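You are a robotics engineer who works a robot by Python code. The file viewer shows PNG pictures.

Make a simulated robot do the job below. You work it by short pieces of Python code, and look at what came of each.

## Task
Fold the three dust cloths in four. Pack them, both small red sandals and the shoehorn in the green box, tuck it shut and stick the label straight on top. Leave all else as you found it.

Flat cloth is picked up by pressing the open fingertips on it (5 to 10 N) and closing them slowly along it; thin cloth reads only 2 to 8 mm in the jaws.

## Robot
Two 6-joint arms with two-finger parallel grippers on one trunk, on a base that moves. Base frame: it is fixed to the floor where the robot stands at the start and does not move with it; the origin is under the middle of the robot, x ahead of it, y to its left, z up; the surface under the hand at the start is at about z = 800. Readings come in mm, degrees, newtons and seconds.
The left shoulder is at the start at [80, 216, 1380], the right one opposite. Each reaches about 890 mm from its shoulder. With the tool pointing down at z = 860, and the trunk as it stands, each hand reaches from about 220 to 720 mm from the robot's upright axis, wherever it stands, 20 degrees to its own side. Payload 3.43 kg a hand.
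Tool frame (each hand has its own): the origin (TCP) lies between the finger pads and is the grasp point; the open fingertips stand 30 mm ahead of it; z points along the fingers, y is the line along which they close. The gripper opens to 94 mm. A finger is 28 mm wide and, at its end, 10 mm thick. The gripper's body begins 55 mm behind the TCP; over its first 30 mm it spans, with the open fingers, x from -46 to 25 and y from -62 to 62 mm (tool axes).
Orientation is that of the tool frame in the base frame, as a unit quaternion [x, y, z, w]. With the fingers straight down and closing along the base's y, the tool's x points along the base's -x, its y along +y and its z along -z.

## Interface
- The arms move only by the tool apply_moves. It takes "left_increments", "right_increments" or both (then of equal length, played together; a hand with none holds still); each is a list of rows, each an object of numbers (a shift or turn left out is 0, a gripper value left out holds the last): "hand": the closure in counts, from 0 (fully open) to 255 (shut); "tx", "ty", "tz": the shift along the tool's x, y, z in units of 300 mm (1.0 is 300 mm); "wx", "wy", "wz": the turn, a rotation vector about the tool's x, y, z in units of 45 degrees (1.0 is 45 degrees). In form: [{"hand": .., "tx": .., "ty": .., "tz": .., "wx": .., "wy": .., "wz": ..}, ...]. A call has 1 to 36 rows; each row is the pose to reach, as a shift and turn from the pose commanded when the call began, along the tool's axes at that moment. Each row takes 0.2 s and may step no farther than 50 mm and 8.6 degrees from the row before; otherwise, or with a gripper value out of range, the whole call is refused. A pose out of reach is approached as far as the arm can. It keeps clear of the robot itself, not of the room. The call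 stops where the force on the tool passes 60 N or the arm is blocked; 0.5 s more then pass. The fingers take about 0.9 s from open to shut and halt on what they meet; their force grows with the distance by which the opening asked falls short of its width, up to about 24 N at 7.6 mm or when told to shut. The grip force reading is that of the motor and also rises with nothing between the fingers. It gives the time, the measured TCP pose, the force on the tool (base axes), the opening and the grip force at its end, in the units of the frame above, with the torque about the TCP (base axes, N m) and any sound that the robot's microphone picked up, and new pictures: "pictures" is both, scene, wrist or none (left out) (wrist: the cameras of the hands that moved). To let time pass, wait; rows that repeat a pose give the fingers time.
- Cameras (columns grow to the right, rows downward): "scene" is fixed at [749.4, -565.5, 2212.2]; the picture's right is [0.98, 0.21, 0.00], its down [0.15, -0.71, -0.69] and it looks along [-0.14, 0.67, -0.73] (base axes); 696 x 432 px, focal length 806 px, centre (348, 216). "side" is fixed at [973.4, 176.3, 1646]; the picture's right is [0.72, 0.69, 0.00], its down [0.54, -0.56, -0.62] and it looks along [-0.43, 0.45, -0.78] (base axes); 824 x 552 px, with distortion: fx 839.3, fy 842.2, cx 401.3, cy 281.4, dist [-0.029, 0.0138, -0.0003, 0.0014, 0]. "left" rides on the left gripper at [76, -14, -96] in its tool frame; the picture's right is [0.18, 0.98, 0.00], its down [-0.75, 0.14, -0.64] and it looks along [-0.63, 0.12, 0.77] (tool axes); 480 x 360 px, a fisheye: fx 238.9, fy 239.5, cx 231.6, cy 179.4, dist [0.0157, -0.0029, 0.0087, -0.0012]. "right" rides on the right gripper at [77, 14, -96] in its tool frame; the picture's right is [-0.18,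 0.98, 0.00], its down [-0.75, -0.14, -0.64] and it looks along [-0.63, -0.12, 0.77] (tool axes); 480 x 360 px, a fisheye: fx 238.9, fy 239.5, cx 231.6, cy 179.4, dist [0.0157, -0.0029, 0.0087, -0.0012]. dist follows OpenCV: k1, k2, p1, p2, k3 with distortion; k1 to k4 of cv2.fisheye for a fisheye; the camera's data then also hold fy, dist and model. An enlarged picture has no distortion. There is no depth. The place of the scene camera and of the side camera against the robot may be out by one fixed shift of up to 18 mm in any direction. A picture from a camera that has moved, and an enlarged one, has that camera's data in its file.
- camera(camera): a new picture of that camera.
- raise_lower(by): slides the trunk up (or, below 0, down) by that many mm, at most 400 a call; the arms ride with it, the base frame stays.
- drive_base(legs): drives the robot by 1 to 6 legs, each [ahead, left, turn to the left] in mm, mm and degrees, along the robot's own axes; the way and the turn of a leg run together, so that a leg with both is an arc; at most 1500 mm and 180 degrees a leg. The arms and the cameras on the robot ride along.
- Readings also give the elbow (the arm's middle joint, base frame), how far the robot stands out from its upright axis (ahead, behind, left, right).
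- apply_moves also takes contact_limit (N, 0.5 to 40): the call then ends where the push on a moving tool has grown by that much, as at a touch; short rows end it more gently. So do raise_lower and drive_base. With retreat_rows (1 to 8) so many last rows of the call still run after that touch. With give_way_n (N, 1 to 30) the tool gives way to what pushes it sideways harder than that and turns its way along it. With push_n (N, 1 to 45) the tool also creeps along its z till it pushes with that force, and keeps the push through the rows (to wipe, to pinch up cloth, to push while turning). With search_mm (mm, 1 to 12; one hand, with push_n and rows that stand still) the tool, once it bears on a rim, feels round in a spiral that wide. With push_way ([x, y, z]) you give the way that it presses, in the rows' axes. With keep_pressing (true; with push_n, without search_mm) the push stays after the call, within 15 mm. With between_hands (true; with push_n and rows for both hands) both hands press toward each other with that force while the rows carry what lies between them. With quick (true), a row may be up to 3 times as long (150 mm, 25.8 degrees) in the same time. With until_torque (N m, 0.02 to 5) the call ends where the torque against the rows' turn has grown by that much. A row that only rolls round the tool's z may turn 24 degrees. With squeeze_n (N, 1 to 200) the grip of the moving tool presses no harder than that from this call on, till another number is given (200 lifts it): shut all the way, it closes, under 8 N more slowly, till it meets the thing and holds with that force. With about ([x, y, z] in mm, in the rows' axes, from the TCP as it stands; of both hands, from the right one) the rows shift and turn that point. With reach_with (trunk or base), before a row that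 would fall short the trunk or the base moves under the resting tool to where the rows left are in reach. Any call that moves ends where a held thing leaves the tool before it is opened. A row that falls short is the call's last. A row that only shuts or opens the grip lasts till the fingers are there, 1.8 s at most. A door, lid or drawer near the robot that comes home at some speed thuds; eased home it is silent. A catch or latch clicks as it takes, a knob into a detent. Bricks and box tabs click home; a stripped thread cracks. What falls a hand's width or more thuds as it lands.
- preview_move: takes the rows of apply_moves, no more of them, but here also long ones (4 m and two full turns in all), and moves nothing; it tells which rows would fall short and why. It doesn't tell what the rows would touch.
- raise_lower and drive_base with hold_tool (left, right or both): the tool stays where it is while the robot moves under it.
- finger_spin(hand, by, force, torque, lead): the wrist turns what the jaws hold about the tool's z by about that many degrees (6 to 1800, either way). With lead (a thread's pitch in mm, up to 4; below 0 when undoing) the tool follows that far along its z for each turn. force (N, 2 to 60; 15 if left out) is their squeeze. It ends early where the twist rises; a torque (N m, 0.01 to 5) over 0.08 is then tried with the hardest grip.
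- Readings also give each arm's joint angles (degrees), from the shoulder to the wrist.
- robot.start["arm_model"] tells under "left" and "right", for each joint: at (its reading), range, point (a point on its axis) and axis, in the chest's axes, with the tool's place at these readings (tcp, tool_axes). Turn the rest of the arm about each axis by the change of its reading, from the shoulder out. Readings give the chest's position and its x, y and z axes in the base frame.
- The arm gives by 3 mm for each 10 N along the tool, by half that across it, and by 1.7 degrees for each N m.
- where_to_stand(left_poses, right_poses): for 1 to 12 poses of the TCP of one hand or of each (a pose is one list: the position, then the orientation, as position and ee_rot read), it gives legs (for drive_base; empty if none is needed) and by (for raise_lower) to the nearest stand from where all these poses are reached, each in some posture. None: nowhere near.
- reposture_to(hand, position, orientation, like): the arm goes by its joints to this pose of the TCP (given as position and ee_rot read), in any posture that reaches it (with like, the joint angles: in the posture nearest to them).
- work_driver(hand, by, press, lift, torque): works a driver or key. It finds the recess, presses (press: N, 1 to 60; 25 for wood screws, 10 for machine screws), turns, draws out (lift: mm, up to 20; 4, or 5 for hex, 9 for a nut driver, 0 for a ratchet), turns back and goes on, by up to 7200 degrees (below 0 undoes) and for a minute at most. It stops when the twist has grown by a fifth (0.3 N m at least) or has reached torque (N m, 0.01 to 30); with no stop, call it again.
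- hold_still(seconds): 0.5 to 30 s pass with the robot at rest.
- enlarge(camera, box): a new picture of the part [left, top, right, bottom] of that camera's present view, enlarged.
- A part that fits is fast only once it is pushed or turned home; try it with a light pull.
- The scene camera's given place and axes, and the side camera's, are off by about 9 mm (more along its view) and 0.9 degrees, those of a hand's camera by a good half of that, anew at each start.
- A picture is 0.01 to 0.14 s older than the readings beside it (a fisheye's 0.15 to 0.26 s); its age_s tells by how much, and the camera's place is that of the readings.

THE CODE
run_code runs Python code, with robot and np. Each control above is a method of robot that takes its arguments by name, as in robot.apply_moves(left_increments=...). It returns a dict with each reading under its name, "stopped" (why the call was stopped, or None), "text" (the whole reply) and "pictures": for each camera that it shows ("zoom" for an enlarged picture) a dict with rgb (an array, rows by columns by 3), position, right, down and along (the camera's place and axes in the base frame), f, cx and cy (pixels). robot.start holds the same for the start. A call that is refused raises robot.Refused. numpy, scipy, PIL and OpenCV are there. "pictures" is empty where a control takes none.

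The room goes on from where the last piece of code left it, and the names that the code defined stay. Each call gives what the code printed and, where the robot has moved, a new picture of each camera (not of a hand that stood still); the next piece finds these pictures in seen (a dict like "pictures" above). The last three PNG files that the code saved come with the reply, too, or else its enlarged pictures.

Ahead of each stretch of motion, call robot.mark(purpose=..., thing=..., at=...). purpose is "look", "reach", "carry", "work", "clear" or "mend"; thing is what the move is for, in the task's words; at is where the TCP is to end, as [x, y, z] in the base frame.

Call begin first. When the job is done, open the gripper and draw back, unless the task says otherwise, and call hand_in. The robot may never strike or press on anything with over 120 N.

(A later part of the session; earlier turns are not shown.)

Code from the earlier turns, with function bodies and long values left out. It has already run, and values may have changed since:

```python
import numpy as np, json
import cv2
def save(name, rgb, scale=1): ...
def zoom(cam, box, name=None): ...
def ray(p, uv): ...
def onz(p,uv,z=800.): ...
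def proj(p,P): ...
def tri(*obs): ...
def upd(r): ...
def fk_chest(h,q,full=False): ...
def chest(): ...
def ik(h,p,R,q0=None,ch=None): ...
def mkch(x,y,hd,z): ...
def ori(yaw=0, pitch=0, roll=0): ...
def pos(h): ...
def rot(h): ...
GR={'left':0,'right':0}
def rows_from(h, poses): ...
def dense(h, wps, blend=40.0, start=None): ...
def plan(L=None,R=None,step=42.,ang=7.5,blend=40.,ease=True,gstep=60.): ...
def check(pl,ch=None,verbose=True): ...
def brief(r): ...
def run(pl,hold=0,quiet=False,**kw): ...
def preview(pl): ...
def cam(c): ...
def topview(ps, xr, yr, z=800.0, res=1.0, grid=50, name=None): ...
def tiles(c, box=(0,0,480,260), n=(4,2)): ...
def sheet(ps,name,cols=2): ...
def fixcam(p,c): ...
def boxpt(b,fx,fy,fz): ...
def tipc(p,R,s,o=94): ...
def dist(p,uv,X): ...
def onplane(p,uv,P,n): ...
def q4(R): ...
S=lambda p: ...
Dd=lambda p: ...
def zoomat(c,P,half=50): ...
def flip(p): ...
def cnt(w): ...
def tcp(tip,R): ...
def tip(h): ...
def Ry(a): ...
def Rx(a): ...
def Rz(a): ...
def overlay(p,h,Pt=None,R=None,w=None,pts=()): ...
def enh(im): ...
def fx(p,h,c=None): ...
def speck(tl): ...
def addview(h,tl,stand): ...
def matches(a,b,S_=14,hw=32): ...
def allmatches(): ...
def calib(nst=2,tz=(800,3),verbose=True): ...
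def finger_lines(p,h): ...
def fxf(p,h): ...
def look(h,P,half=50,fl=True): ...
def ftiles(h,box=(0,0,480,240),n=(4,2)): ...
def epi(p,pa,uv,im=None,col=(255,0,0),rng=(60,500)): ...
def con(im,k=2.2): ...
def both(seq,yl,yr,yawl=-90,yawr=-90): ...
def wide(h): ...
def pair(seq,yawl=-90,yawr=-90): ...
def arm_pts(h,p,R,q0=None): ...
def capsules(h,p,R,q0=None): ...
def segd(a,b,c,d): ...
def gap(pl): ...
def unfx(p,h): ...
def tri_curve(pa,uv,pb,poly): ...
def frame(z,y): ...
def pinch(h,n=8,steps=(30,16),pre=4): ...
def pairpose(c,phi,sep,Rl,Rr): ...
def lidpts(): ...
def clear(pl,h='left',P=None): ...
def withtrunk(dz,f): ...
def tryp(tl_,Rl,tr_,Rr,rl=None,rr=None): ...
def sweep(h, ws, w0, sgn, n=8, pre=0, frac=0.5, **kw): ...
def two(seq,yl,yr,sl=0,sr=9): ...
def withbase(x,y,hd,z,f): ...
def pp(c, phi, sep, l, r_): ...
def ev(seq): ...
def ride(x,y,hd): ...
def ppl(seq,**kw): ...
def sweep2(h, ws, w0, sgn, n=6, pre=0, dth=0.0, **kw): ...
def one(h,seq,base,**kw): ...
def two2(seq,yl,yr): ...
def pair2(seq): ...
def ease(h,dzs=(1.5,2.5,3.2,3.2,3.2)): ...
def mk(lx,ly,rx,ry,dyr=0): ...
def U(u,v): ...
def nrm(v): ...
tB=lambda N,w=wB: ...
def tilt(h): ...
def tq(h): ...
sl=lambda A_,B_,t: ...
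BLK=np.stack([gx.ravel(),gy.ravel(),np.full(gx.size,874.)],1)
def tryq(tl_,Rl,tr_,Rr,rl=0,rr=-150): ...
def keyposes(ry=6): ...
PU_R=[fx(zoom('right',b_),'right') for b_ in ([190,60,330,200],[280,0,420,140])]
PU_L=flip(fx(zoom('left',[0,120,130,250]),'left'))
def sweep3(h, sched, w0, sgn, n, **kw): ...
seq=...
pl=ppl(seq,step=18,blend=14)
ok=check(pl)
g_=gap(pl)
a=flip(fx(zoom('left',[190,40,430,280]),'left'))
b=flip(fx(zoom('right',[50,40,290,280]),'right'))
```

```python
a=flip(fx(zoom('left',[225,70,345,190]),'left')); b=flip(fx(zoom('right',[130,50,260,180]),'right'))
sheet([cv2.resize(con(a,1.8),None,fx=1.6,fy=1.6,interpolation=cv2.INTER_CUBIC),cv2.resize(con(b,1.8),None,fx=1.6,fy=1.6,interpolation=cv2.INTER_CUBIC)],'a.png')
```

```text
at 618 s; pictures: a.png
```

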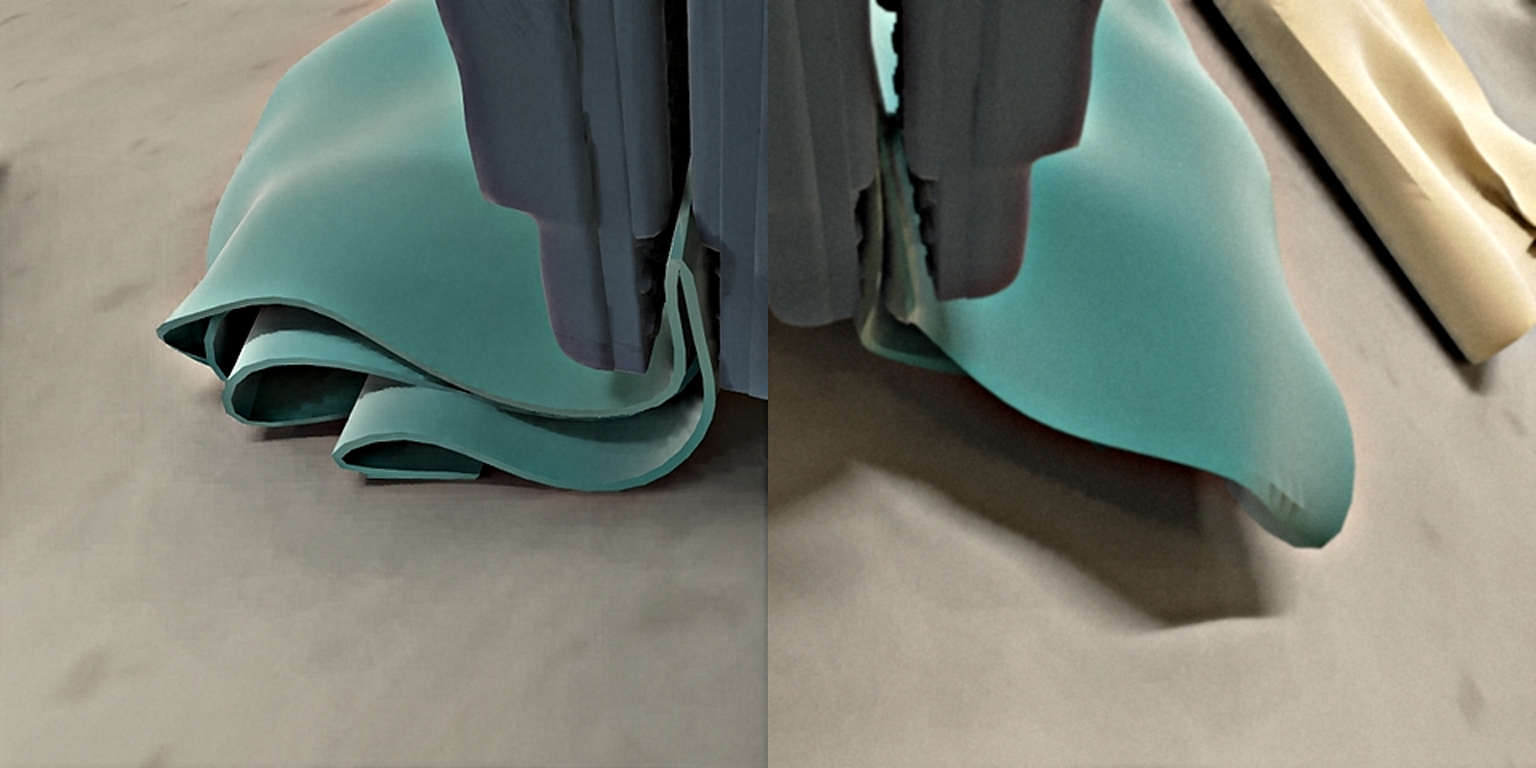

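```python
robot.mark(purpose='mend',thing='teal dust cloth (lift clear, lay down again)',at=[946,85,970])
r=upd(robot.raise_lower(by=40)); brief(r)
seq=[((897,24,905),-1,94,(12,23),(32,2)),((897,40,950),-1,94,(9,24),(29,4)),((897,108,952),-1,94,(10,25),(30,5))]
pl=ppl(seq,step=20,blend=16)
ok=check(pl); g_=gap(pl)
if ok and g_>0:
    r=run(pl); r=upd(robot.hold_still(seconds=1)); print(tip('left'),tip('right'))
    a=flip(fx(zoom('left',[130,0,350,220]),'left')); b=flip(fx(zoom('right',[130,0,350,220]),'right')); sheet([con(a,1.6),con(b,1.6)],'a.png')
```

```text
t=619.0 stopped=None
  left [838.3, 15.8, 884.7] F [5.3, 0.2, 0.5] open 6.6 grip 19.9
  right [946.8, 1.4, 880.1] F [-3.6, 0.7, 0.6] open 7.2 grip 13.4
left 10 rows; worst ik err 0.0 
   qmin [ -32.03   18.6     0.     95.24  -24.99 -112.2     6.57] qmax [ -19.76   21.93    0.    115.58  -17.88 -103.1    19.57] 
   qend [ -19.76   18.6     0.    115.58  -17.88 -111.77    6.57]
right 10 rows; worst ik err 0.0 
   qmin [ -20.97   40.13    0.     56.83   25.49 -100.01 -167.13] qmax [  -9.67   45.13    0.     71.99   37.03  -89.59 -150.65] 
   qend [ -20.97   45.13    0.     67.07   25.49  -94.49 -150.65]
least gap between arms 18 (parts 3,1) at row 5
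t=621.3 stopped=None
  left [836.3, 104.4, 978.8] F [1.5, -0.6, 1.3] open 6.6 grip 19.7
  right [941.1, 93.2, 979.5] F [-1.1, 0.5, 1.2] open 7.2 grip 14.1
[849.09 108.25 952.03] [943.93 107.69 953.61]
at 622 s; pictures: scene, right, left, side, a.png
```

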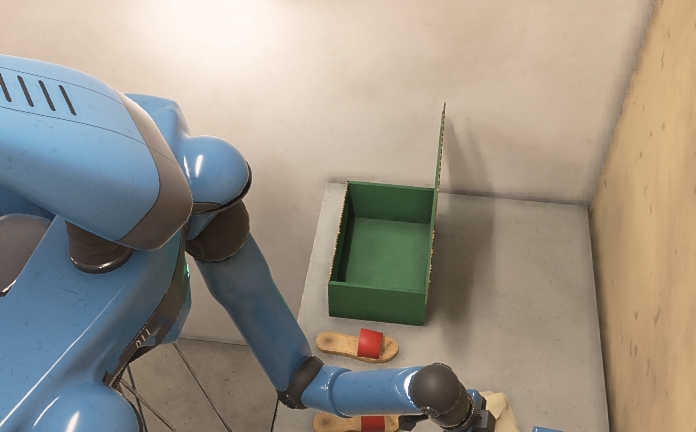

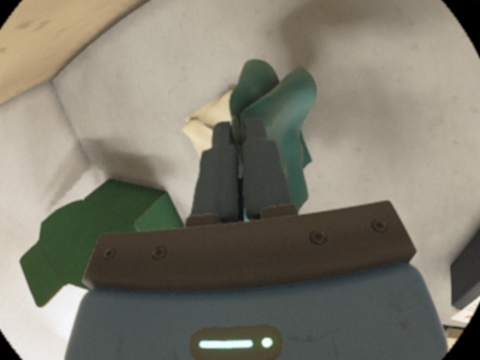

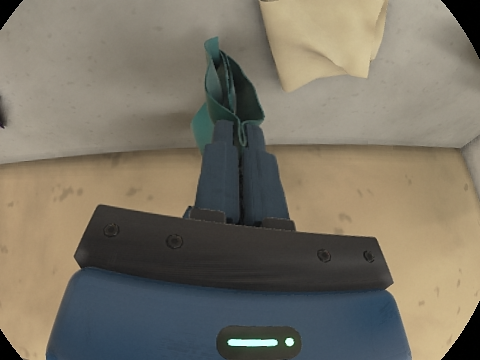

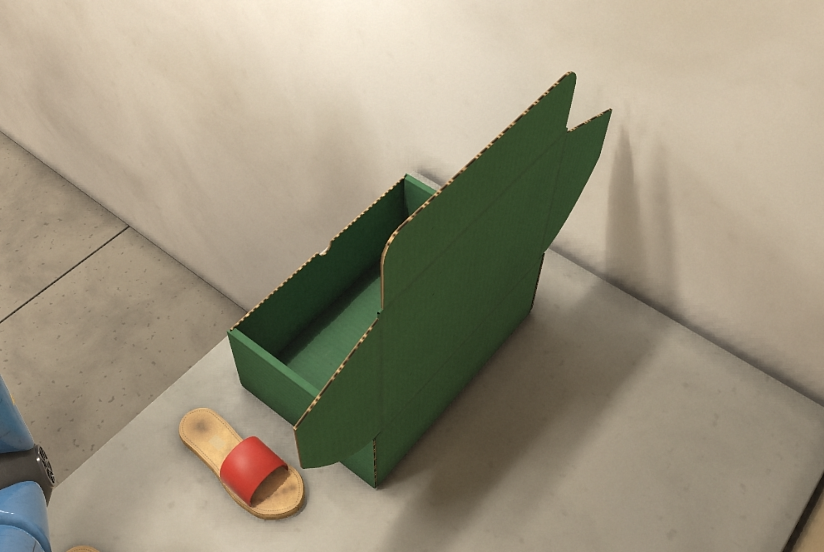

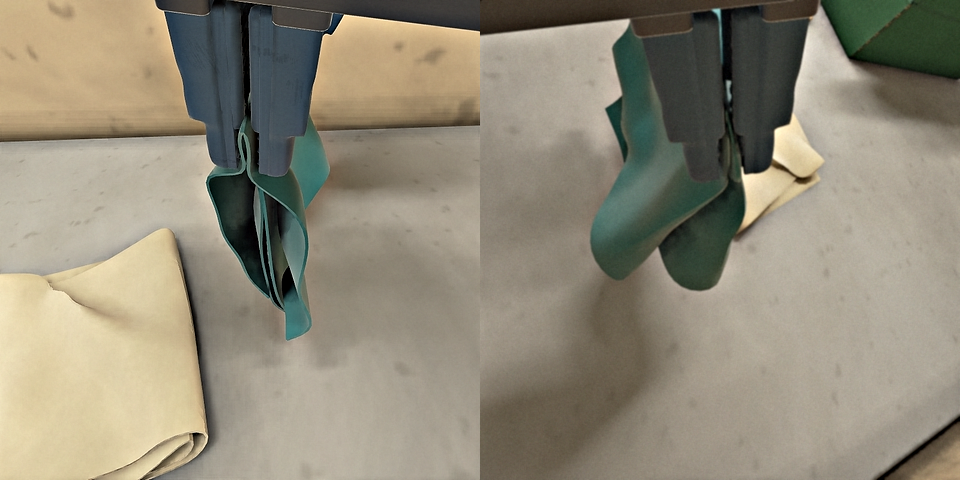

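```python
seq=[((897,119,938),-1,94,(12,24),(32,5)),((897,108,917),-1,94,(13,23),(33,4)),((897,80,898),-1,94,(14,22),(34,3)),((897,44,862),-1,94,(16,21),(37,2)),((897,-3,819),-1,94,(16,21),(37,1))]
pl=ppl(seq,step=15,blend=12)
ok=check(pl); g_=gap(pl); clear(pl,'right',BLK); clear(pl,'left',BLK)
if ok and g_>-1:
    robot.mark(purpose='work',thing='teal dust cloth (second fold: lay the packet down)',at=list(pl['right'][-1][0]))
    r=run(pl); print(tip('left'),tip('right'))
    a=flip(fx(zoom('left',[220,60,380,220]),'left')); b=flip(fx(zoom('right',[100,30,260,190]),'right'))
    sheet([cv2.resize(con(a,1.8),None,fx=1.5,fy=1.5,interpolation=cv2.INTER_CUBIC),cv2.resize(con(b,1.8),None,fx=1.5,fy=1.5,interpolation=cv2.INTER_CUBIC)],'a.png')
```

```text
left 14 rows; worst ik err 0.0 
   qmin [ -34.45   17.17    0.     85.58  -24.5  -111.21    6.01] qmax [-19.55  21.11   0.   115.02 -18.33 -96.15  25.53] 
   qend [-34.45  21.11   0.    85.58 -24.5  -96.15  25.53]
right 14 rows; worst ik err 2.0 
   qmin [ -21.11   38.35    0.     52.93   26.13  -93.11 -172.  ] qmax [  -7.69   45.05    0.     66.03   36.39  -84.72 -151.01] 
   qend [  -7.69   38.35    0.     52.93   36.34  -84.72 -172.  ]
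least gap between arms 6 (parts 1,1) at row 13
right arm to obstacle: 97 (part 1, row 13)
left arm to obstacle: 52 (part 4, row 13)
t=625.5 stopped=None
  left [838.7, -9.5, 845.6] F [0.6, 1.6, 1.3] open 6.6 grip 19.9
  right [943.1, -21.6, 843.1] F [-1.2, -0.4, 2.5] open 7.2 grip 14.0
[849.72  -1.95 818.74] [944.09  -3.57 819.14]
at 626 s; pictures: scene, right, left, side, a.png
```

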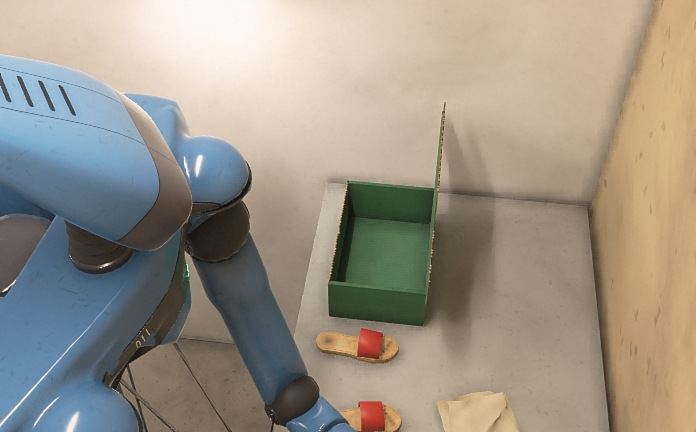

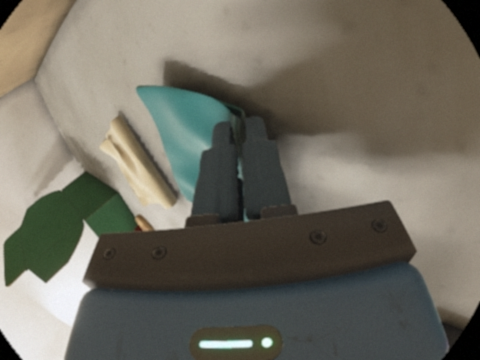

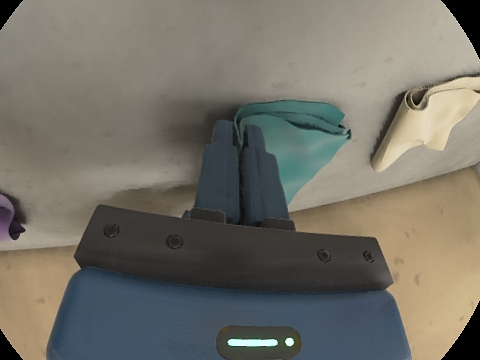

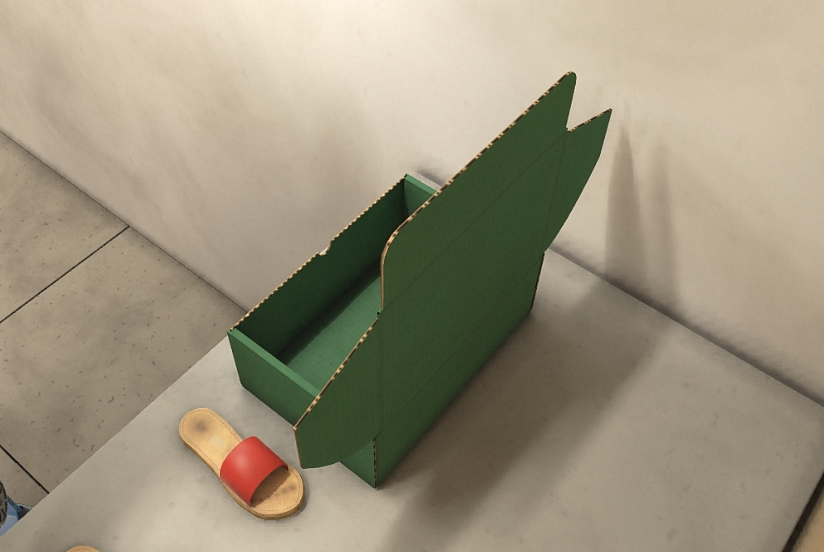

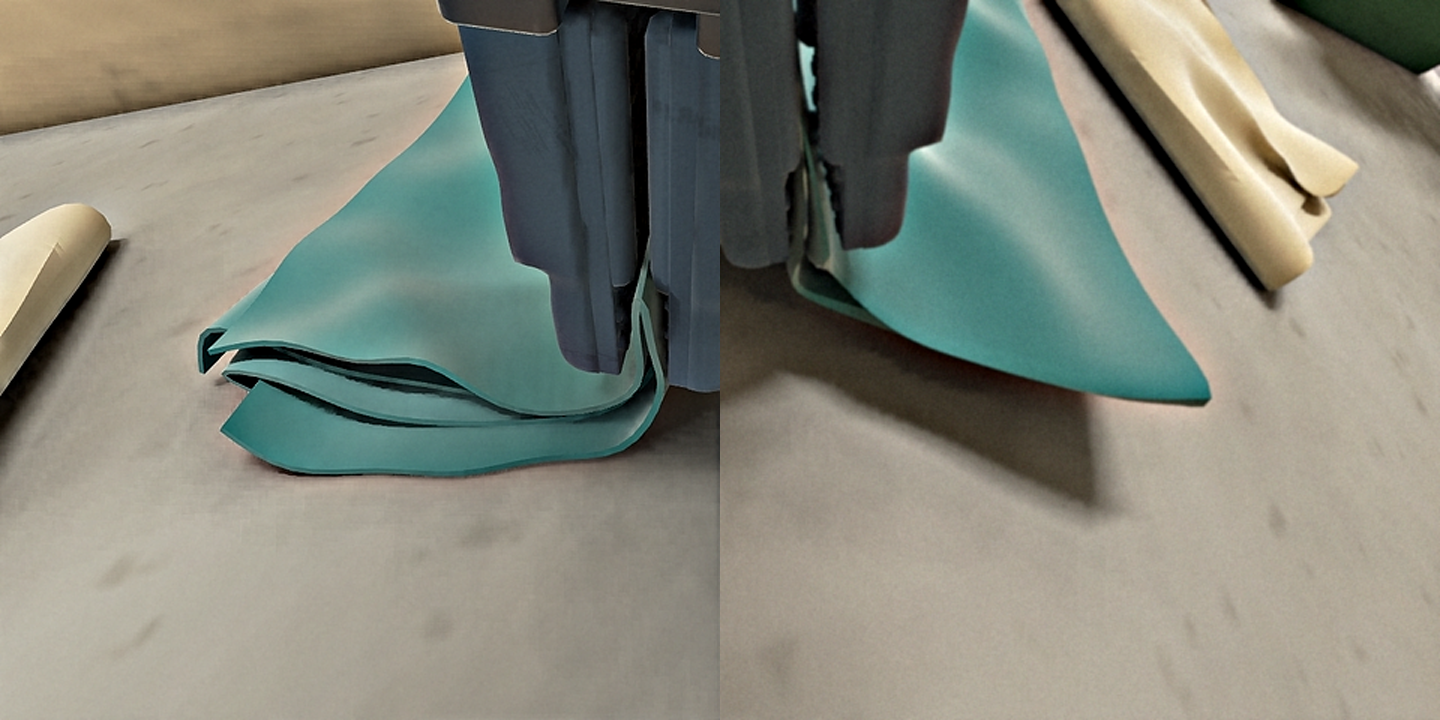

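```python
robot.mark(purpose='clear',thing='teal dust cloth',at=[900,-150,960])
Rl0,Rr0=rot('left'),rot('right'); pl_,pr_=pos('left'),pos('right')
def off(p,R,w,dy,dz): return (p+R[:,1]*np.sign(R[1,1])*(w-7)/2*.8+np.array([0,dy,dz]),R,cnt(w))
rows={'left':[],'right':[]}
for w,dy,dz in [(20,0,0),(32,-6,1),(36,-18,4),(38,-32,14),(40,-44,34),(40,-52,56)]:
    rows['left'].append(off(pl_,Rl0,w,dy,dz)); rows['right'].append(off(pr_,Rr0,w,dy,dz))
check(rows); gap(rows); clear(rows,'left',BLK)
Rr0b=Rr0
for i,(p,R,g_) in enumerate(rows['right']):
    rows['right'][i]=(p,sl(Rr0,Rx(30)@Ry(4)@ori(168),i/5),g_)
ok=check(rows); g_=gap(rows)
```

```text
left 6 rows; worst ik err 0.0 
   qmin [ -38.22   20.49    0.     85.16  -26.   -104.17   24.84] qmax [-34.04  26.95   0.    87.19 -24.62 -96.16  26.38] 
   qend [ -38.22   26.95    0.     87.19  -26.   -104.17   25.41]
right 6 rows; worst ik err 0.0 
   qmin [  -8.05   37.41    0.     53.12   36.35  -96.54 -172.  ] qmax [  -3.49   38.47    0.     65.48   36.99  -84.57 -168.74] 
   qend [  -3.49   37.66    0.     65.48   36.99  -96.54 -168.74]
least gap between arms 2 (parts 1,1) at row 4
left arm to obstacle: 42 (part 4, row 3)
left 6 rows; worst ik err 0.0 
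   qmin [ -38.22   20.49    0.     85.16  -26.   -104.17   24.84] qmax [-34.04  26.95   0.    87.19 -24.62 -96.16  26.38] 
   qend [ -38.22   26.95    0.     87.19  -26.   -104.17   25.41]
right 6 rows; worst ik err 0.0 
   qmin [  -8.25   36.58    0.     53.12   29.55  -97.26 -172.  ] qmax [  -5.67   38.47    0.     69.25   36.37  -84.57 -155.11] 
   qend [  -5.67   36.91    0.     69.25   29.55  -97.26 -155.11]
least gap between arms -13 (parts 1,1) at row 5
at 626 s; pictures: none, as the robot has not moved
```

```python
for i in range(6):
    t=max(0,(i-1)/4)
    p,R,g_=rows['right'][i]; rows['right'][i]=(p,sl(Rr0,Rx(36)@Ry(3)@ori(168),t),g_)
    p,R,g_=rows['left'][i]; rows['left'][i]=(p+[0,10*t,0],sl(Rl0,Rx(6)@Ry(20)@ori(-1),t),g_)
ok=check(rows); g_=gap(rows); clear(rows,'left',BLK)
if ok and g_>2:
    r=run(rows); print(tip('left'),tip('right'))
    T_=[fx(zoom('left',b_),'left') for b_ in ([230,20,390,180],[300,40,460,200])]
    a=flip(fx(zoom('left',[220,20,400,200]),'left')); b=flip(fx(zoom('right',[100,0,300,200]),'right'))
    sheet([con(a,1.6),con(b,1.6)],'a.png')
```

```text
left 6 rows; worst ik err 0.0 
   qmin [ -34.3    20.49    0.     86.64  -24.66 -103.05   24.84] qmax [-33.96  24.3    0.    93.04 -16.24 -96.16  26.32] 
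   qend [ -33.96   24.3     0.     93.04  -16.24 -103.05   26.22]
right 6 rows; worst ik err 0.0 
   qmin [  -8.05   36.84    0.     53.12   35.83  -96.16 -172.  ] qmax [  -3.81   38.47    0.     67.05   36.37  -84.57 -156.71] 
   qend [  -3.81   36.98    0.     67.05   35.83  -96.16 -156.71]
least gap between arms 9 (parts 1,1) at row 0
left arm to obstacle: 52 (part 4, row 3)
t=627.6 stopped=None
  left [839.0, -38.9, 905.7] F [1.3, 1.4, -0.1] open 38.4 grip 0.0
  right [943.4, -63.4, 907.4] F [-0.6, -2.7, -0.7] open 41.1 grip 0.1
[849.15 -35.79 877.64] [944.88 -45.78 883.17]
at 628 s; pictures: scene, right, left, side, a.png
```

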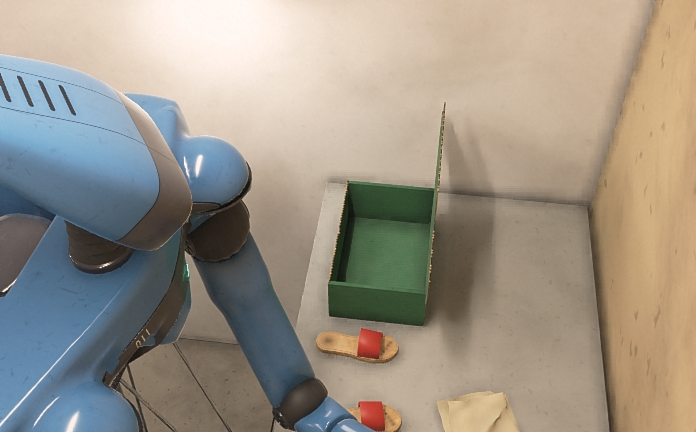

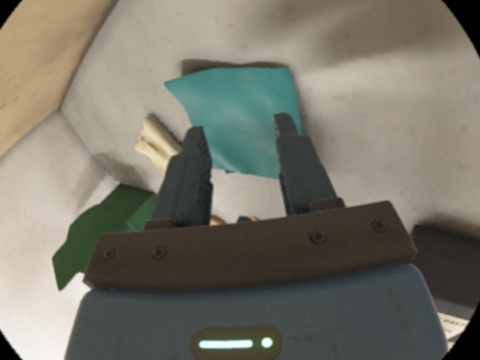

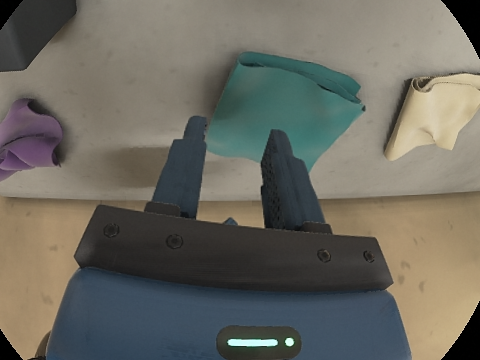

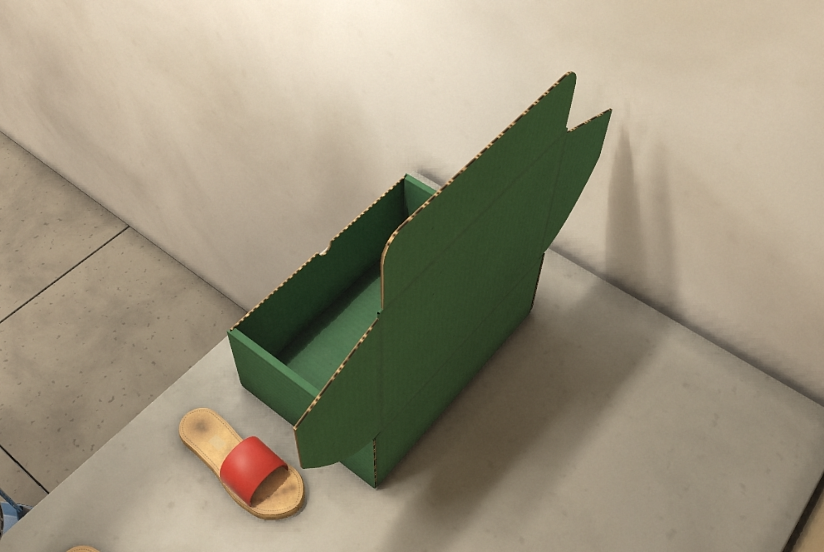

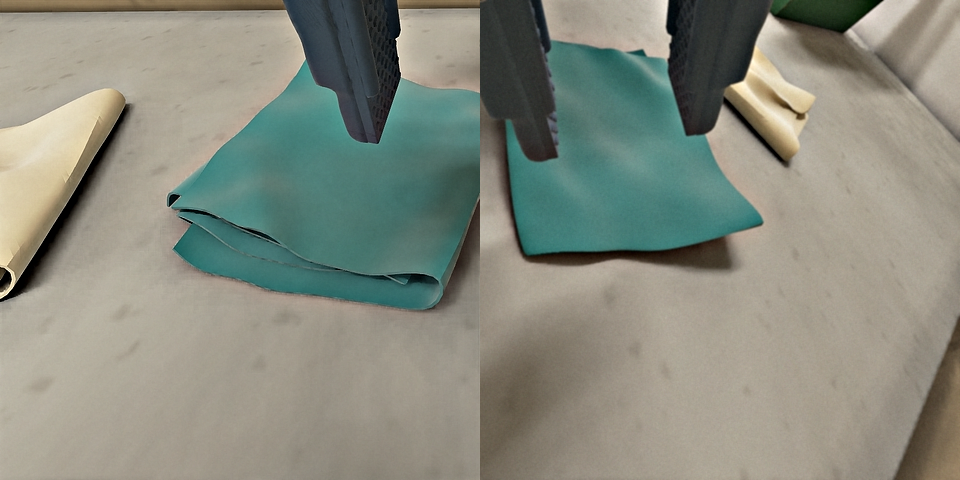

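```python
for p,z in [((437,307),804),((445,280),812),((173,247),803),((168,198),818),((305,62),812)]: print(p,onz(a,p,z).round())
for p,z in [((45,253),812),((282,224),818)]: print(p,onz(b,p,z).round())
def big(p,k=1.8,c=1.6): return cv2.resize(con(p,c),None,fx=k,fy=k,interpolation=cv2.INTER_CUBIC)
save('a.png',big(PU_R[0])); save('b.png',big(PU_R[1])); save('c.png',big(PU_L))
print([p['position'] for p in PU_R+[PU_L]])
```

```text
(437, 307) [829. -30. 804.]
(445, 280) [835. -32. 812.]
(173, 247) [841.  93. 803.]
(168, 198) [855. 100. 818.]
(305, 62) [987.  96. 812.]
(45, 253) [963. -52. 812.]
(282, 224) [980. 102. 818.]
[array([1006.33, -307.66, 1024.68]), array([1006.33, -307.66, 1024.68]), array([ 763.85, -147.97,  955.84])]
at 628 s; pictures: a.png, b.png, c.png
```

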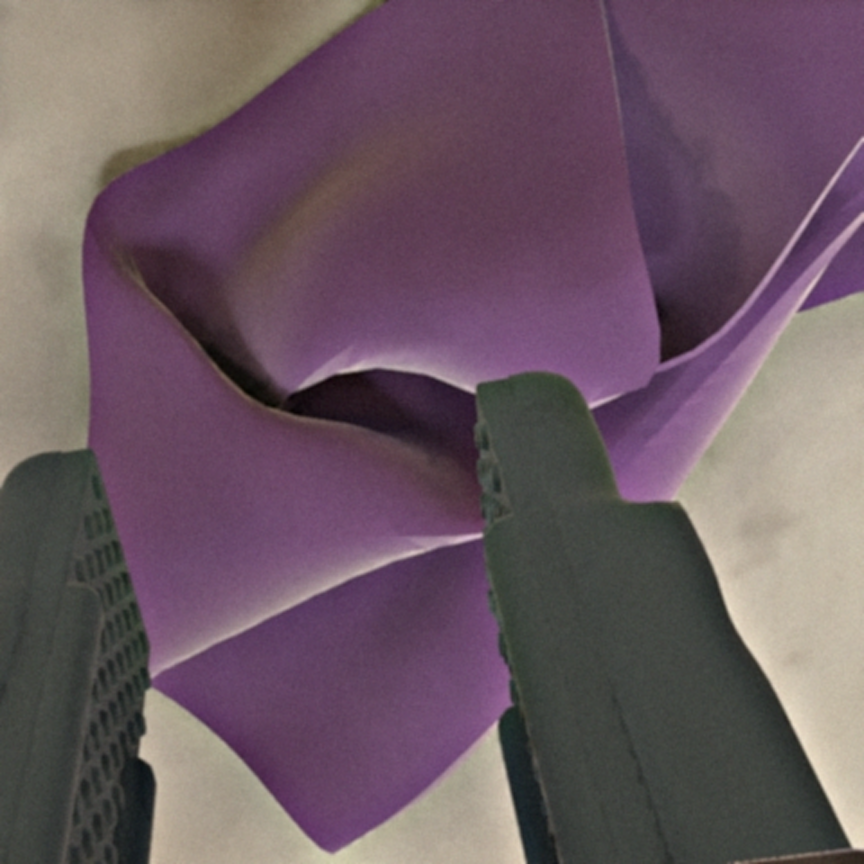

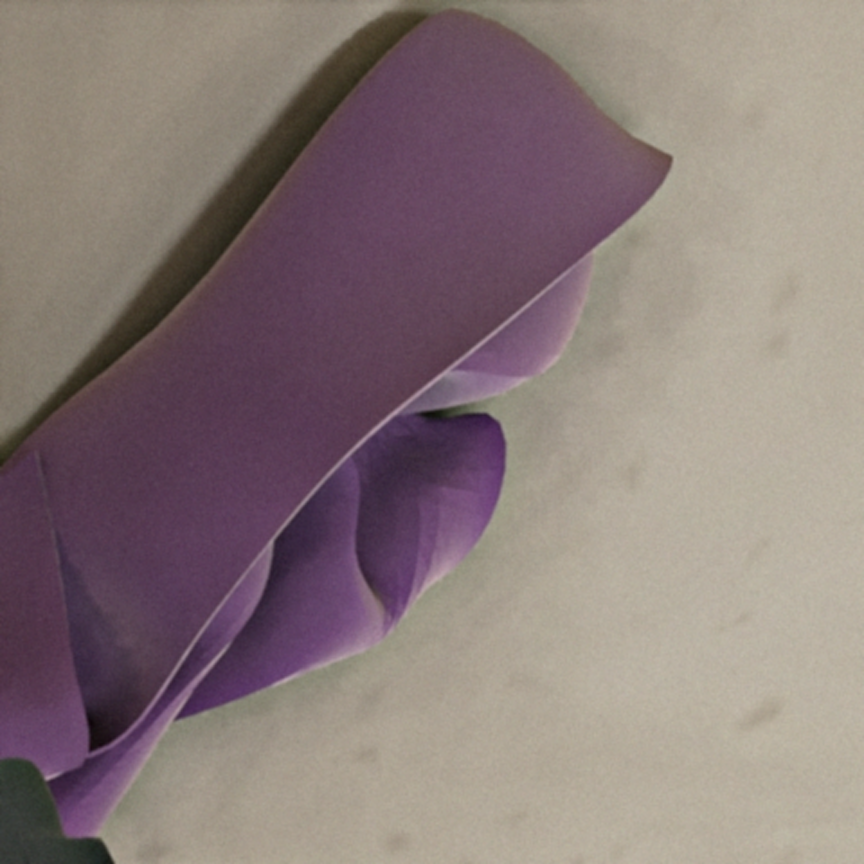

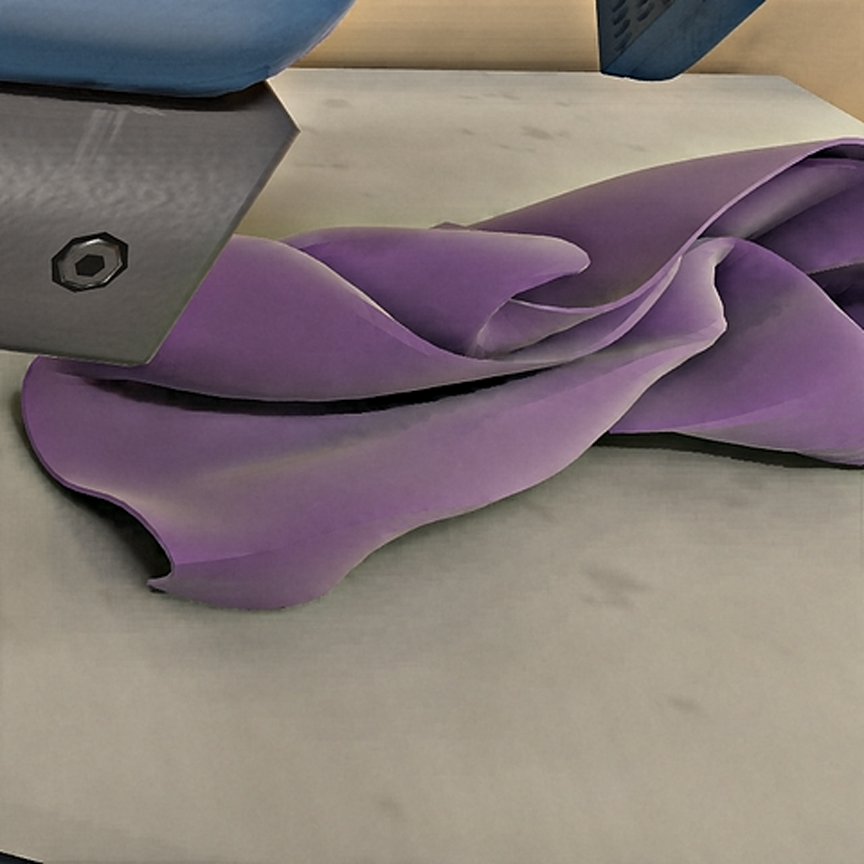

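```python
P_,e=tri((PU_R[1],U(38,452)),(PU_L,U(445,225))); print('P',P_,e)
edgeR=[U(*p) for p in [(38,452),(60,580),(88,745),(90,752),(130,730),(200,635),(275,538),(400,410),(590,255),(672,160)]]
for p in [(500,233),(560,240),(588,262),(620,300),(680,255),(720,215),(780,170),(830,145),(862,145)]:
    X,e=tri_curve(PU_L,U(*p),PU_R[1],edgeR); print(p,X.round(),round(e,1))
for z in (810,830,850): print('Q',onz(PU_R[1],U(672,158),z).round())
print('corner L',tri((PU_R[0],U(332,853)),(PU_L,U(150,585))))
```

```text
P [1004.07 -332.65  816.59] [0.95 0.95]
(500, 233) [ 984. -329.  828.] 0.0
(560, 240) [ 962. -324.  839.] 0.1
(588, 262) [ 950. -321.  842.] 0.1
(620, 300) [ 945. -329.  836.] 0.0
(680, 255) [ 953. -339.  843.] 0.0
(720, 215) [ 960. -345.  849.] 0.0
(780, 170) [ 969. -357.  855.] 0.0
(830, 145) [ 976. -367.  858.] 0.1
(862, 145) [ 979. -376.  857.] 0.0
Q [ 992. -450.  810.]
Q [ 993. -437.  830.]
Q [ 994. -423.  850.]
corner L (array([ 871.74, -231.51,  811.67]), array([1.38, 1.38]))
at 628 s; pictures: none, as the robot has not moved
```

```python
RlP=Rx(-18)@Ry(15)@ori(-90); RrP=Ry(22)@ori(90); Rm=Rx(-4)@Ry(20)@ori(-35); Rrm=Rx(20)@Ry(12)@ori(135)
pl=plan(L=[(tcp((852,-80,905),Rm),Rm,cnt(55)),(tcp((872,-185,885),RlP),RlP,cnt(70))],R=[(tcp((945,-230,925),Rrm),Rrm,cnt(55)),(tcp((945,-405,925),RrP),RrP,cnt(70))],blend=40)
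ok=check(pl); g_=gap(pl); clear(pl,'left',BLK); clear(pl,'right',BLK)
if ok and g_>5:
    robot.mark(purpose='reach',thing='purple dust cloth',at=list(pl['left'][-1][0]))
    r=run(pl)
    pL1=look('left',(885,-240,812),45); pR1=look('right',(965,-410,825),70)
    save('a.png',big(pL1)); save('b.png',big(pR1))
```

```text
left 13 rows; worst ik err 0.0 
   qmin [ -36.32   24.67    0.     75.51  -15.73 -103.13  -50.47] qmax [-34.11  35.09   0.    94.08   5.01 -87.85  23.03] 
   qend [-36.32  35.09   0.    75.51   5.01 -87.85 -50.47]
right 13 rows; worst ik err 0.0 
   qmin [  -2.37   32.6     0.     69.72    7.69 -107.04 -153.77] qmax [  20.65   36.23    0.     87.96   34.66  -97.66 -108.01] 
   qend [  20.65   33.02    0.     87.16    7.69  -99.4  -108.01]
least gap between arms 34 (parts 5,5) at row 0
left arm to obstacle: 57 (part 7, row 8)
right arm to obstacle: 97 (part 0, row 7)
t=630.7 stopped=None
  left [865.0, -176.7, 913.0] F [0.4, 2.7, 0.6] open 68.4 grip 0.1
  right [932.2, -405.4, 951.5] F [1.2, -0.7, 2.2] open 70.2 grip 0.1
at 631 s; pictures: scene, right, left, side, a.png, b.png
```

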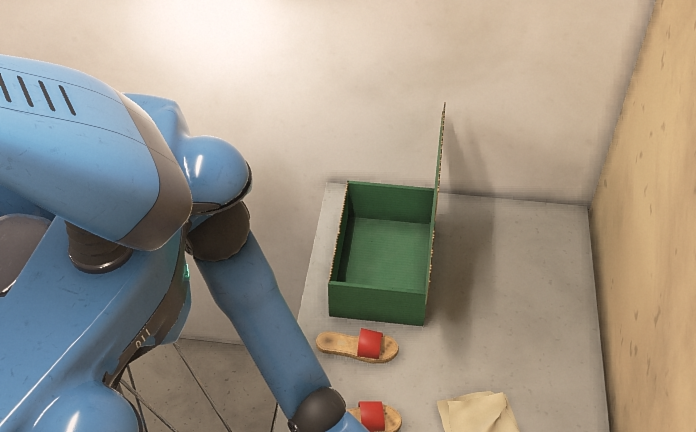

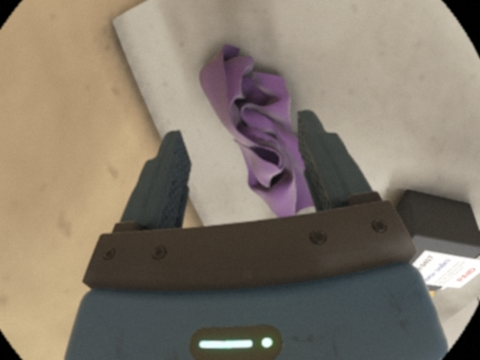

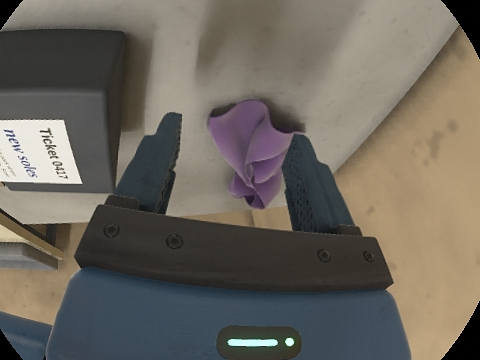

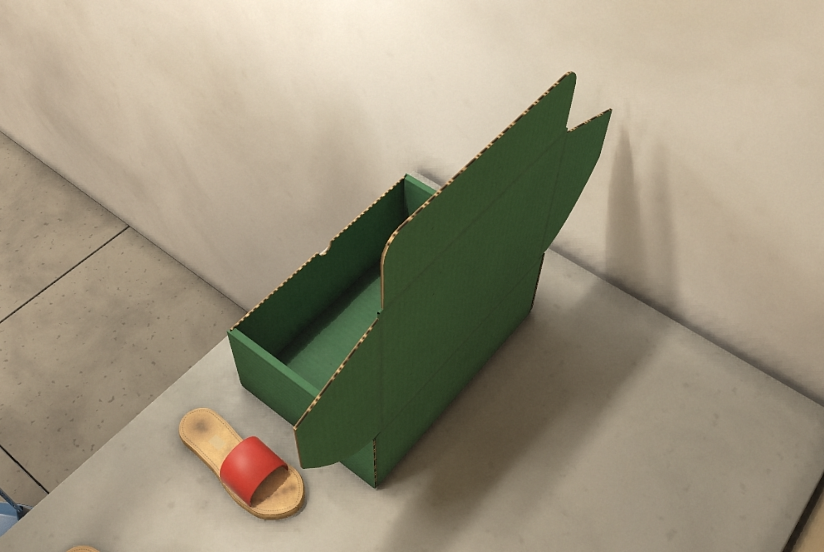

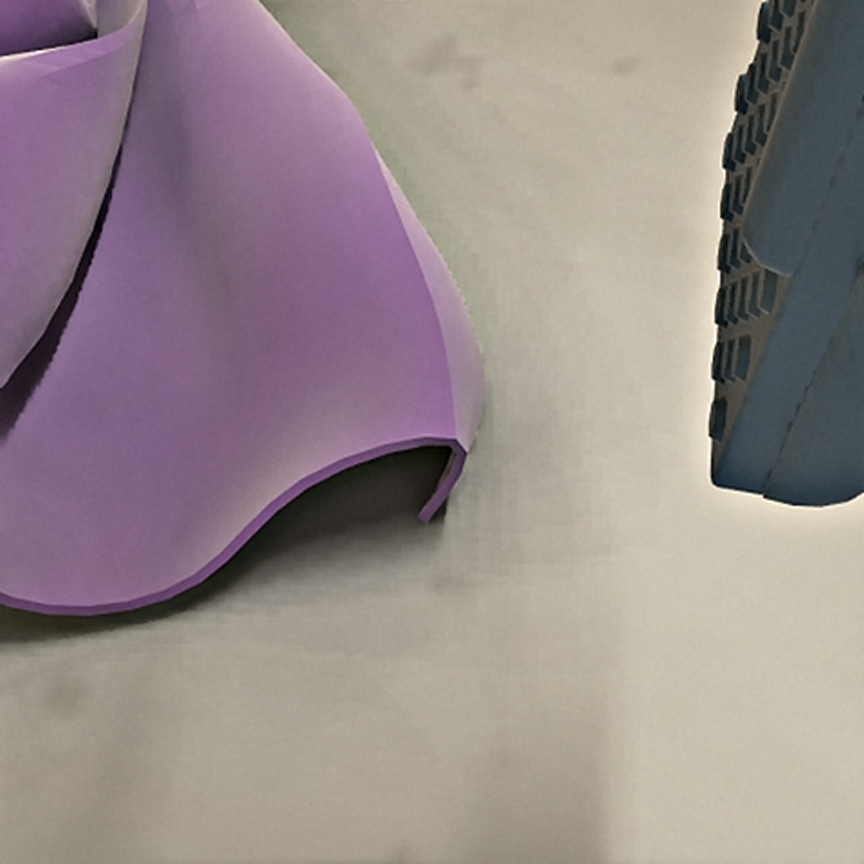

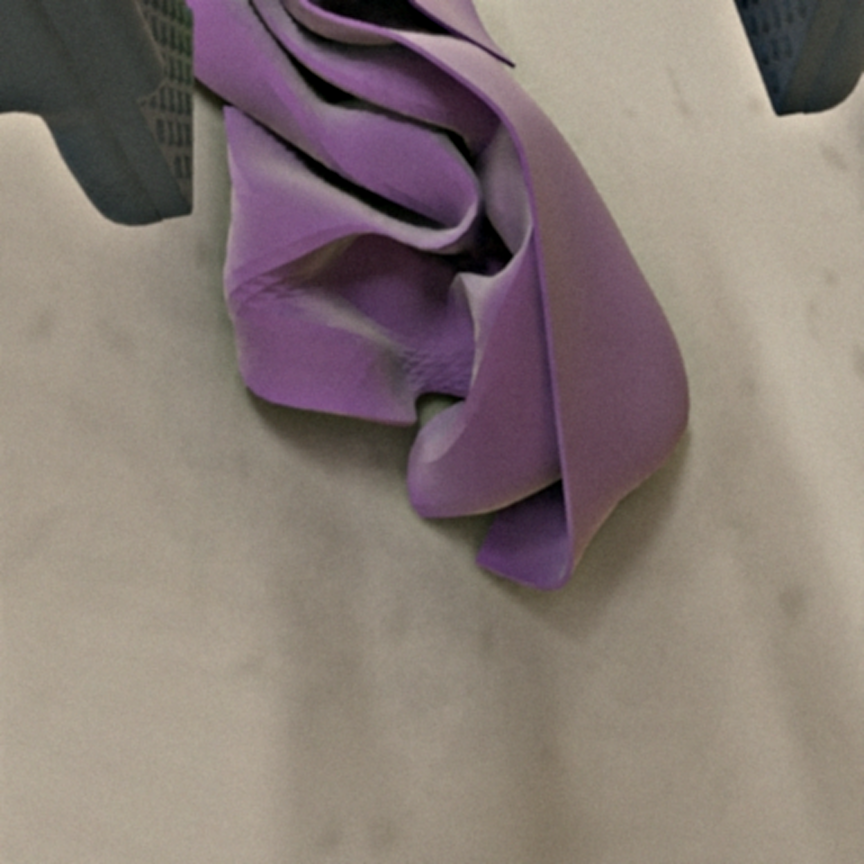

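```python
hemL=[U(*p) for p in [(148,587),(158,578),(171,568),(160,538),(130,512),(95,494),(55,470),(30,435),(22,400),(35,358)]]
for p in [(425,520),(445,485),(462,448),(430,441),(370,452),(300,485),(240,540),(170,595),(90,610),(0,600)]:
    X,e=tri_curve(pL1,U(*p),PU_L,hemL); print(p,X.round(1),round(e,1))
print('corner on table',onz(pL1,U(425,520),801))
cre=[U(*p) for p in [(175,567),(280,550),(400,525),(480,495)]]
for p in [(450,400),(440,320),(415,245),(380,160)]:
    X,e=tri_curve(pL1,U(*p),PU_L,cre); print('crease',p,X.round(1),round(e,1))
topview([PU_R[1],PU_R[0]],(850,1040),(-460,-200),z=812,res=.35,grid=10,name='a.png');
```

```text
(425, 520) [ 881.5 -237.4  800.7] 0.0
(445, 485) [ 877.7 -235.   808.8] 0.0
(462, 448) [ 873.8 -231.1  818.4] 0.0
(430, 441) [ 864.2 -192.   857.9] 0.0
(370, 452) [ 869.9 -193.1  855.2] 0.0
(300, 485) [ 878.1 -196.7  847.2] 0.0
(240, 540) [ 900.5 -229.   804.5] 0.0
(170, 595) [ 941.5 -284.6  730.1] 0.0
(90, 610) [ 934.2 -249.3  767. ] 0.0
(0, 600) [ 922.2 -213.2  810. ] 0.0
corner on table [ 881.42 -237.06  801.  ]
crease (450, 400) [ 877.3 -241.2  815.5] 0.0
crease (440, 320) [ 880.3 -252.2  817.2] 0.0
crease (415, 245) [ 886.1 -266.   816.8] 0.1
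crease (380, 160) [ 894.2 -283.3  816.4] 0.0
at 631 s; pictures: a.png
```

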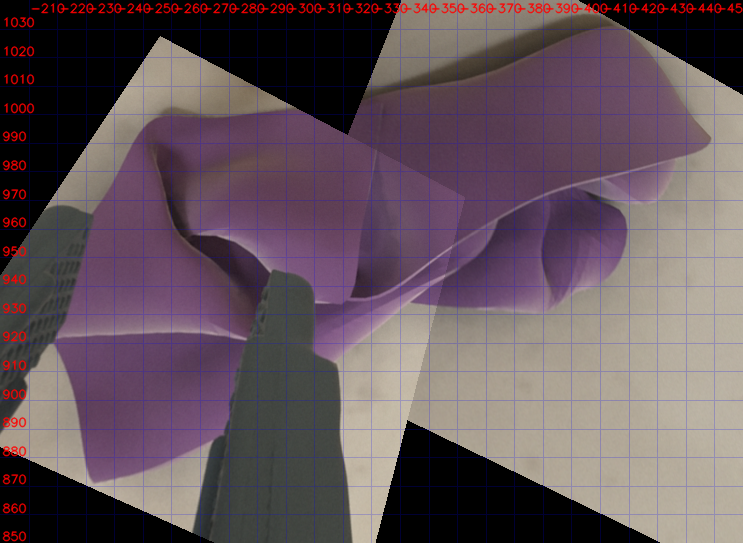

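```python
RLp=ori(-69.6,27); g31=cnt(31); RRw2=Ry(45)@ori(70)
pl=plan(L=[(tcp((884,-232,850),RLp),RLp,cnt(36)),(tcp((887.9,-244.4,826),RLp),RLp,g31),(tcp((887.9,-244.4,813),RLp),RLp,g31)],
        R=[(tcp((925,-420,950),Ry(30)@ori(83)),Ry(30)@ori(83),cnt(60)),(tcp((905,-425,975),RRw2),RRw2,cnt(55)),(tcp((900,-425,985),RRw2),RRw2,cnt(55))],step=22,blend=8)
ok=check(pl); g_=gap(pl); clear(pl,'left',BLK); clear(pl,'right',BLK)
if ok and g_>5:
    r=run(pl,hold=1); print(tip('left'))
    a=look('left',tip('left'),55); save('a.png',big(a,1.6))
```

```text
left 8 rows; worst ik err 0.0 
   qmin [-36.36  36.08   0.    43.58   6.75 -86.17 -47.79] qmax [-35.64  44.84   0.    72.75  15.79 -66.16 -34.96] 
   qend [-36.36  44.84   0.    43.58  15.79 -66.16 -36.8 ]
right 8 rows; worst ik err 0.0 
   qmin [  21.32   19.16    0.     88.95    8.43  -99.53 -107.22] qmax [ 29.22  32.14   0.   111.96  20.19 -88.75 -91.51] 
   qend [ 29.22  19.37   0.   111.96  20.19 -90.2  -91.51]
least gap between arms 140 (parts 3,1) at row 0
left arm to obstacle: 20 (part 4, row 7)
right arm to obstacle: 101 (part 0, row 1)
t=632.7 stopped=None
  left [882.8, -231.1, 839.6] F [1.1, 0.0, 1.6] open 32.4 grip 0.1
  right [878.9, -424.9, 1006.4] F [0.3, -0.8, -1.1] open 55.2 grip 0.1
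[ 887.52 -243.83  812.85]
at 633 s; pictures: scene, right, left, side, a.png
```

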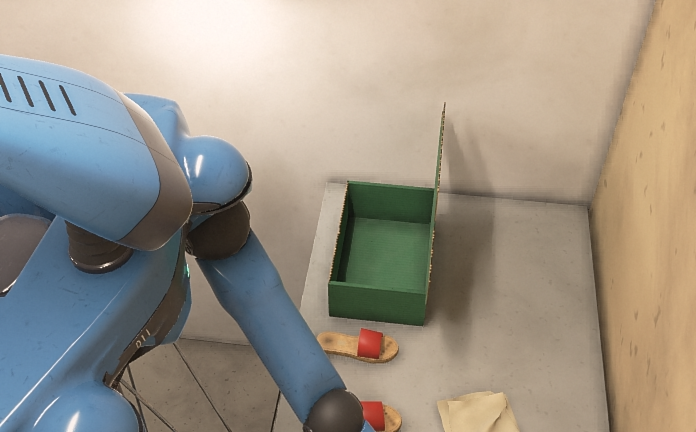

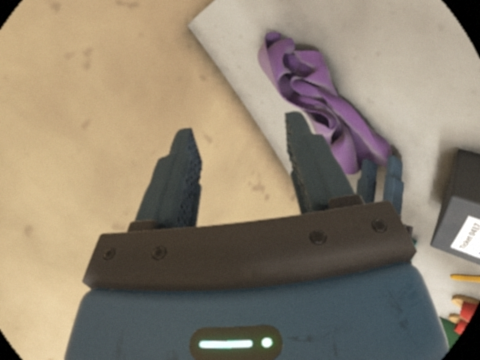

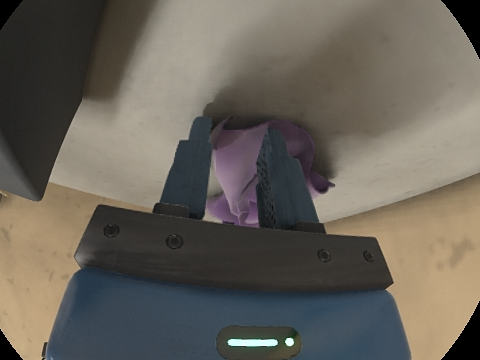

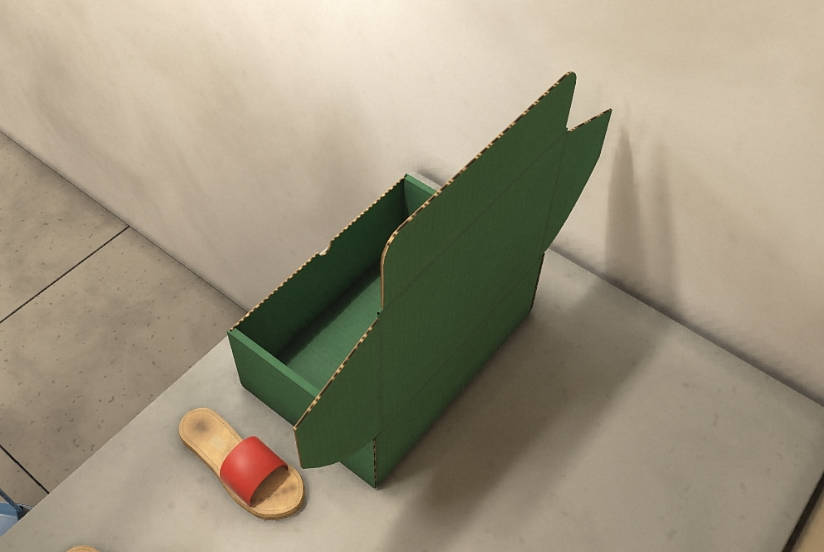

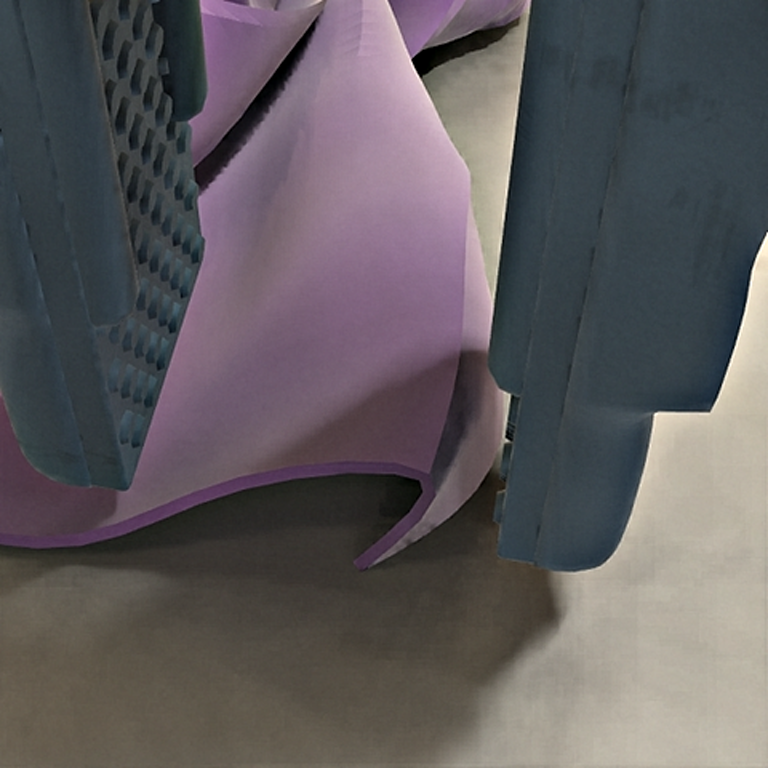

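```python
r=run({'left':[(tcp((887.5,-243.5,809.5),RLp),RLp,g31)]},quiet=True)
r=sweep('left',[27,23,19,15,11,7,3.7,3.7,3.7],32,-1,n=6,pre=3)
r=upd(robot.apply_moves(left_increments=[dict(tx=0.,hand=255)],push_n=4)); GR['left']=255; brief(r)
a=look('left',tip('left'),45); b=look('right',tip('left'),35); sheet([con(a,1.6),con(b,1.6)],'a.png'); print(tip('left'))
```

```text
t=636.0 stopped=stopped in row 11 (left hand): the held thing left the tool; the commanded pose is now the measured one
  left [872.8, -236.7, 835.1] F [1.6, 0.4, 1.9] open 3.3 grip 0.1
  right [878.4, -424.7, 1006.5] F [-0.1, -0.1, -2.0] open 55.2 grip 0.0
t=637.0 stopped=None
  left [873.6, -237.6, 835.0] F [1.0, 0.8, 4.4] open 2.4 grip 24.1
  right [878.2, -424.4, 1006.8] F [-0.1, -0.2, -1.9] open 55.2 grip 0.0
[ 878.52 -250.46  808.34]
at 637 s; pictures: scene, left, side, a.png
```

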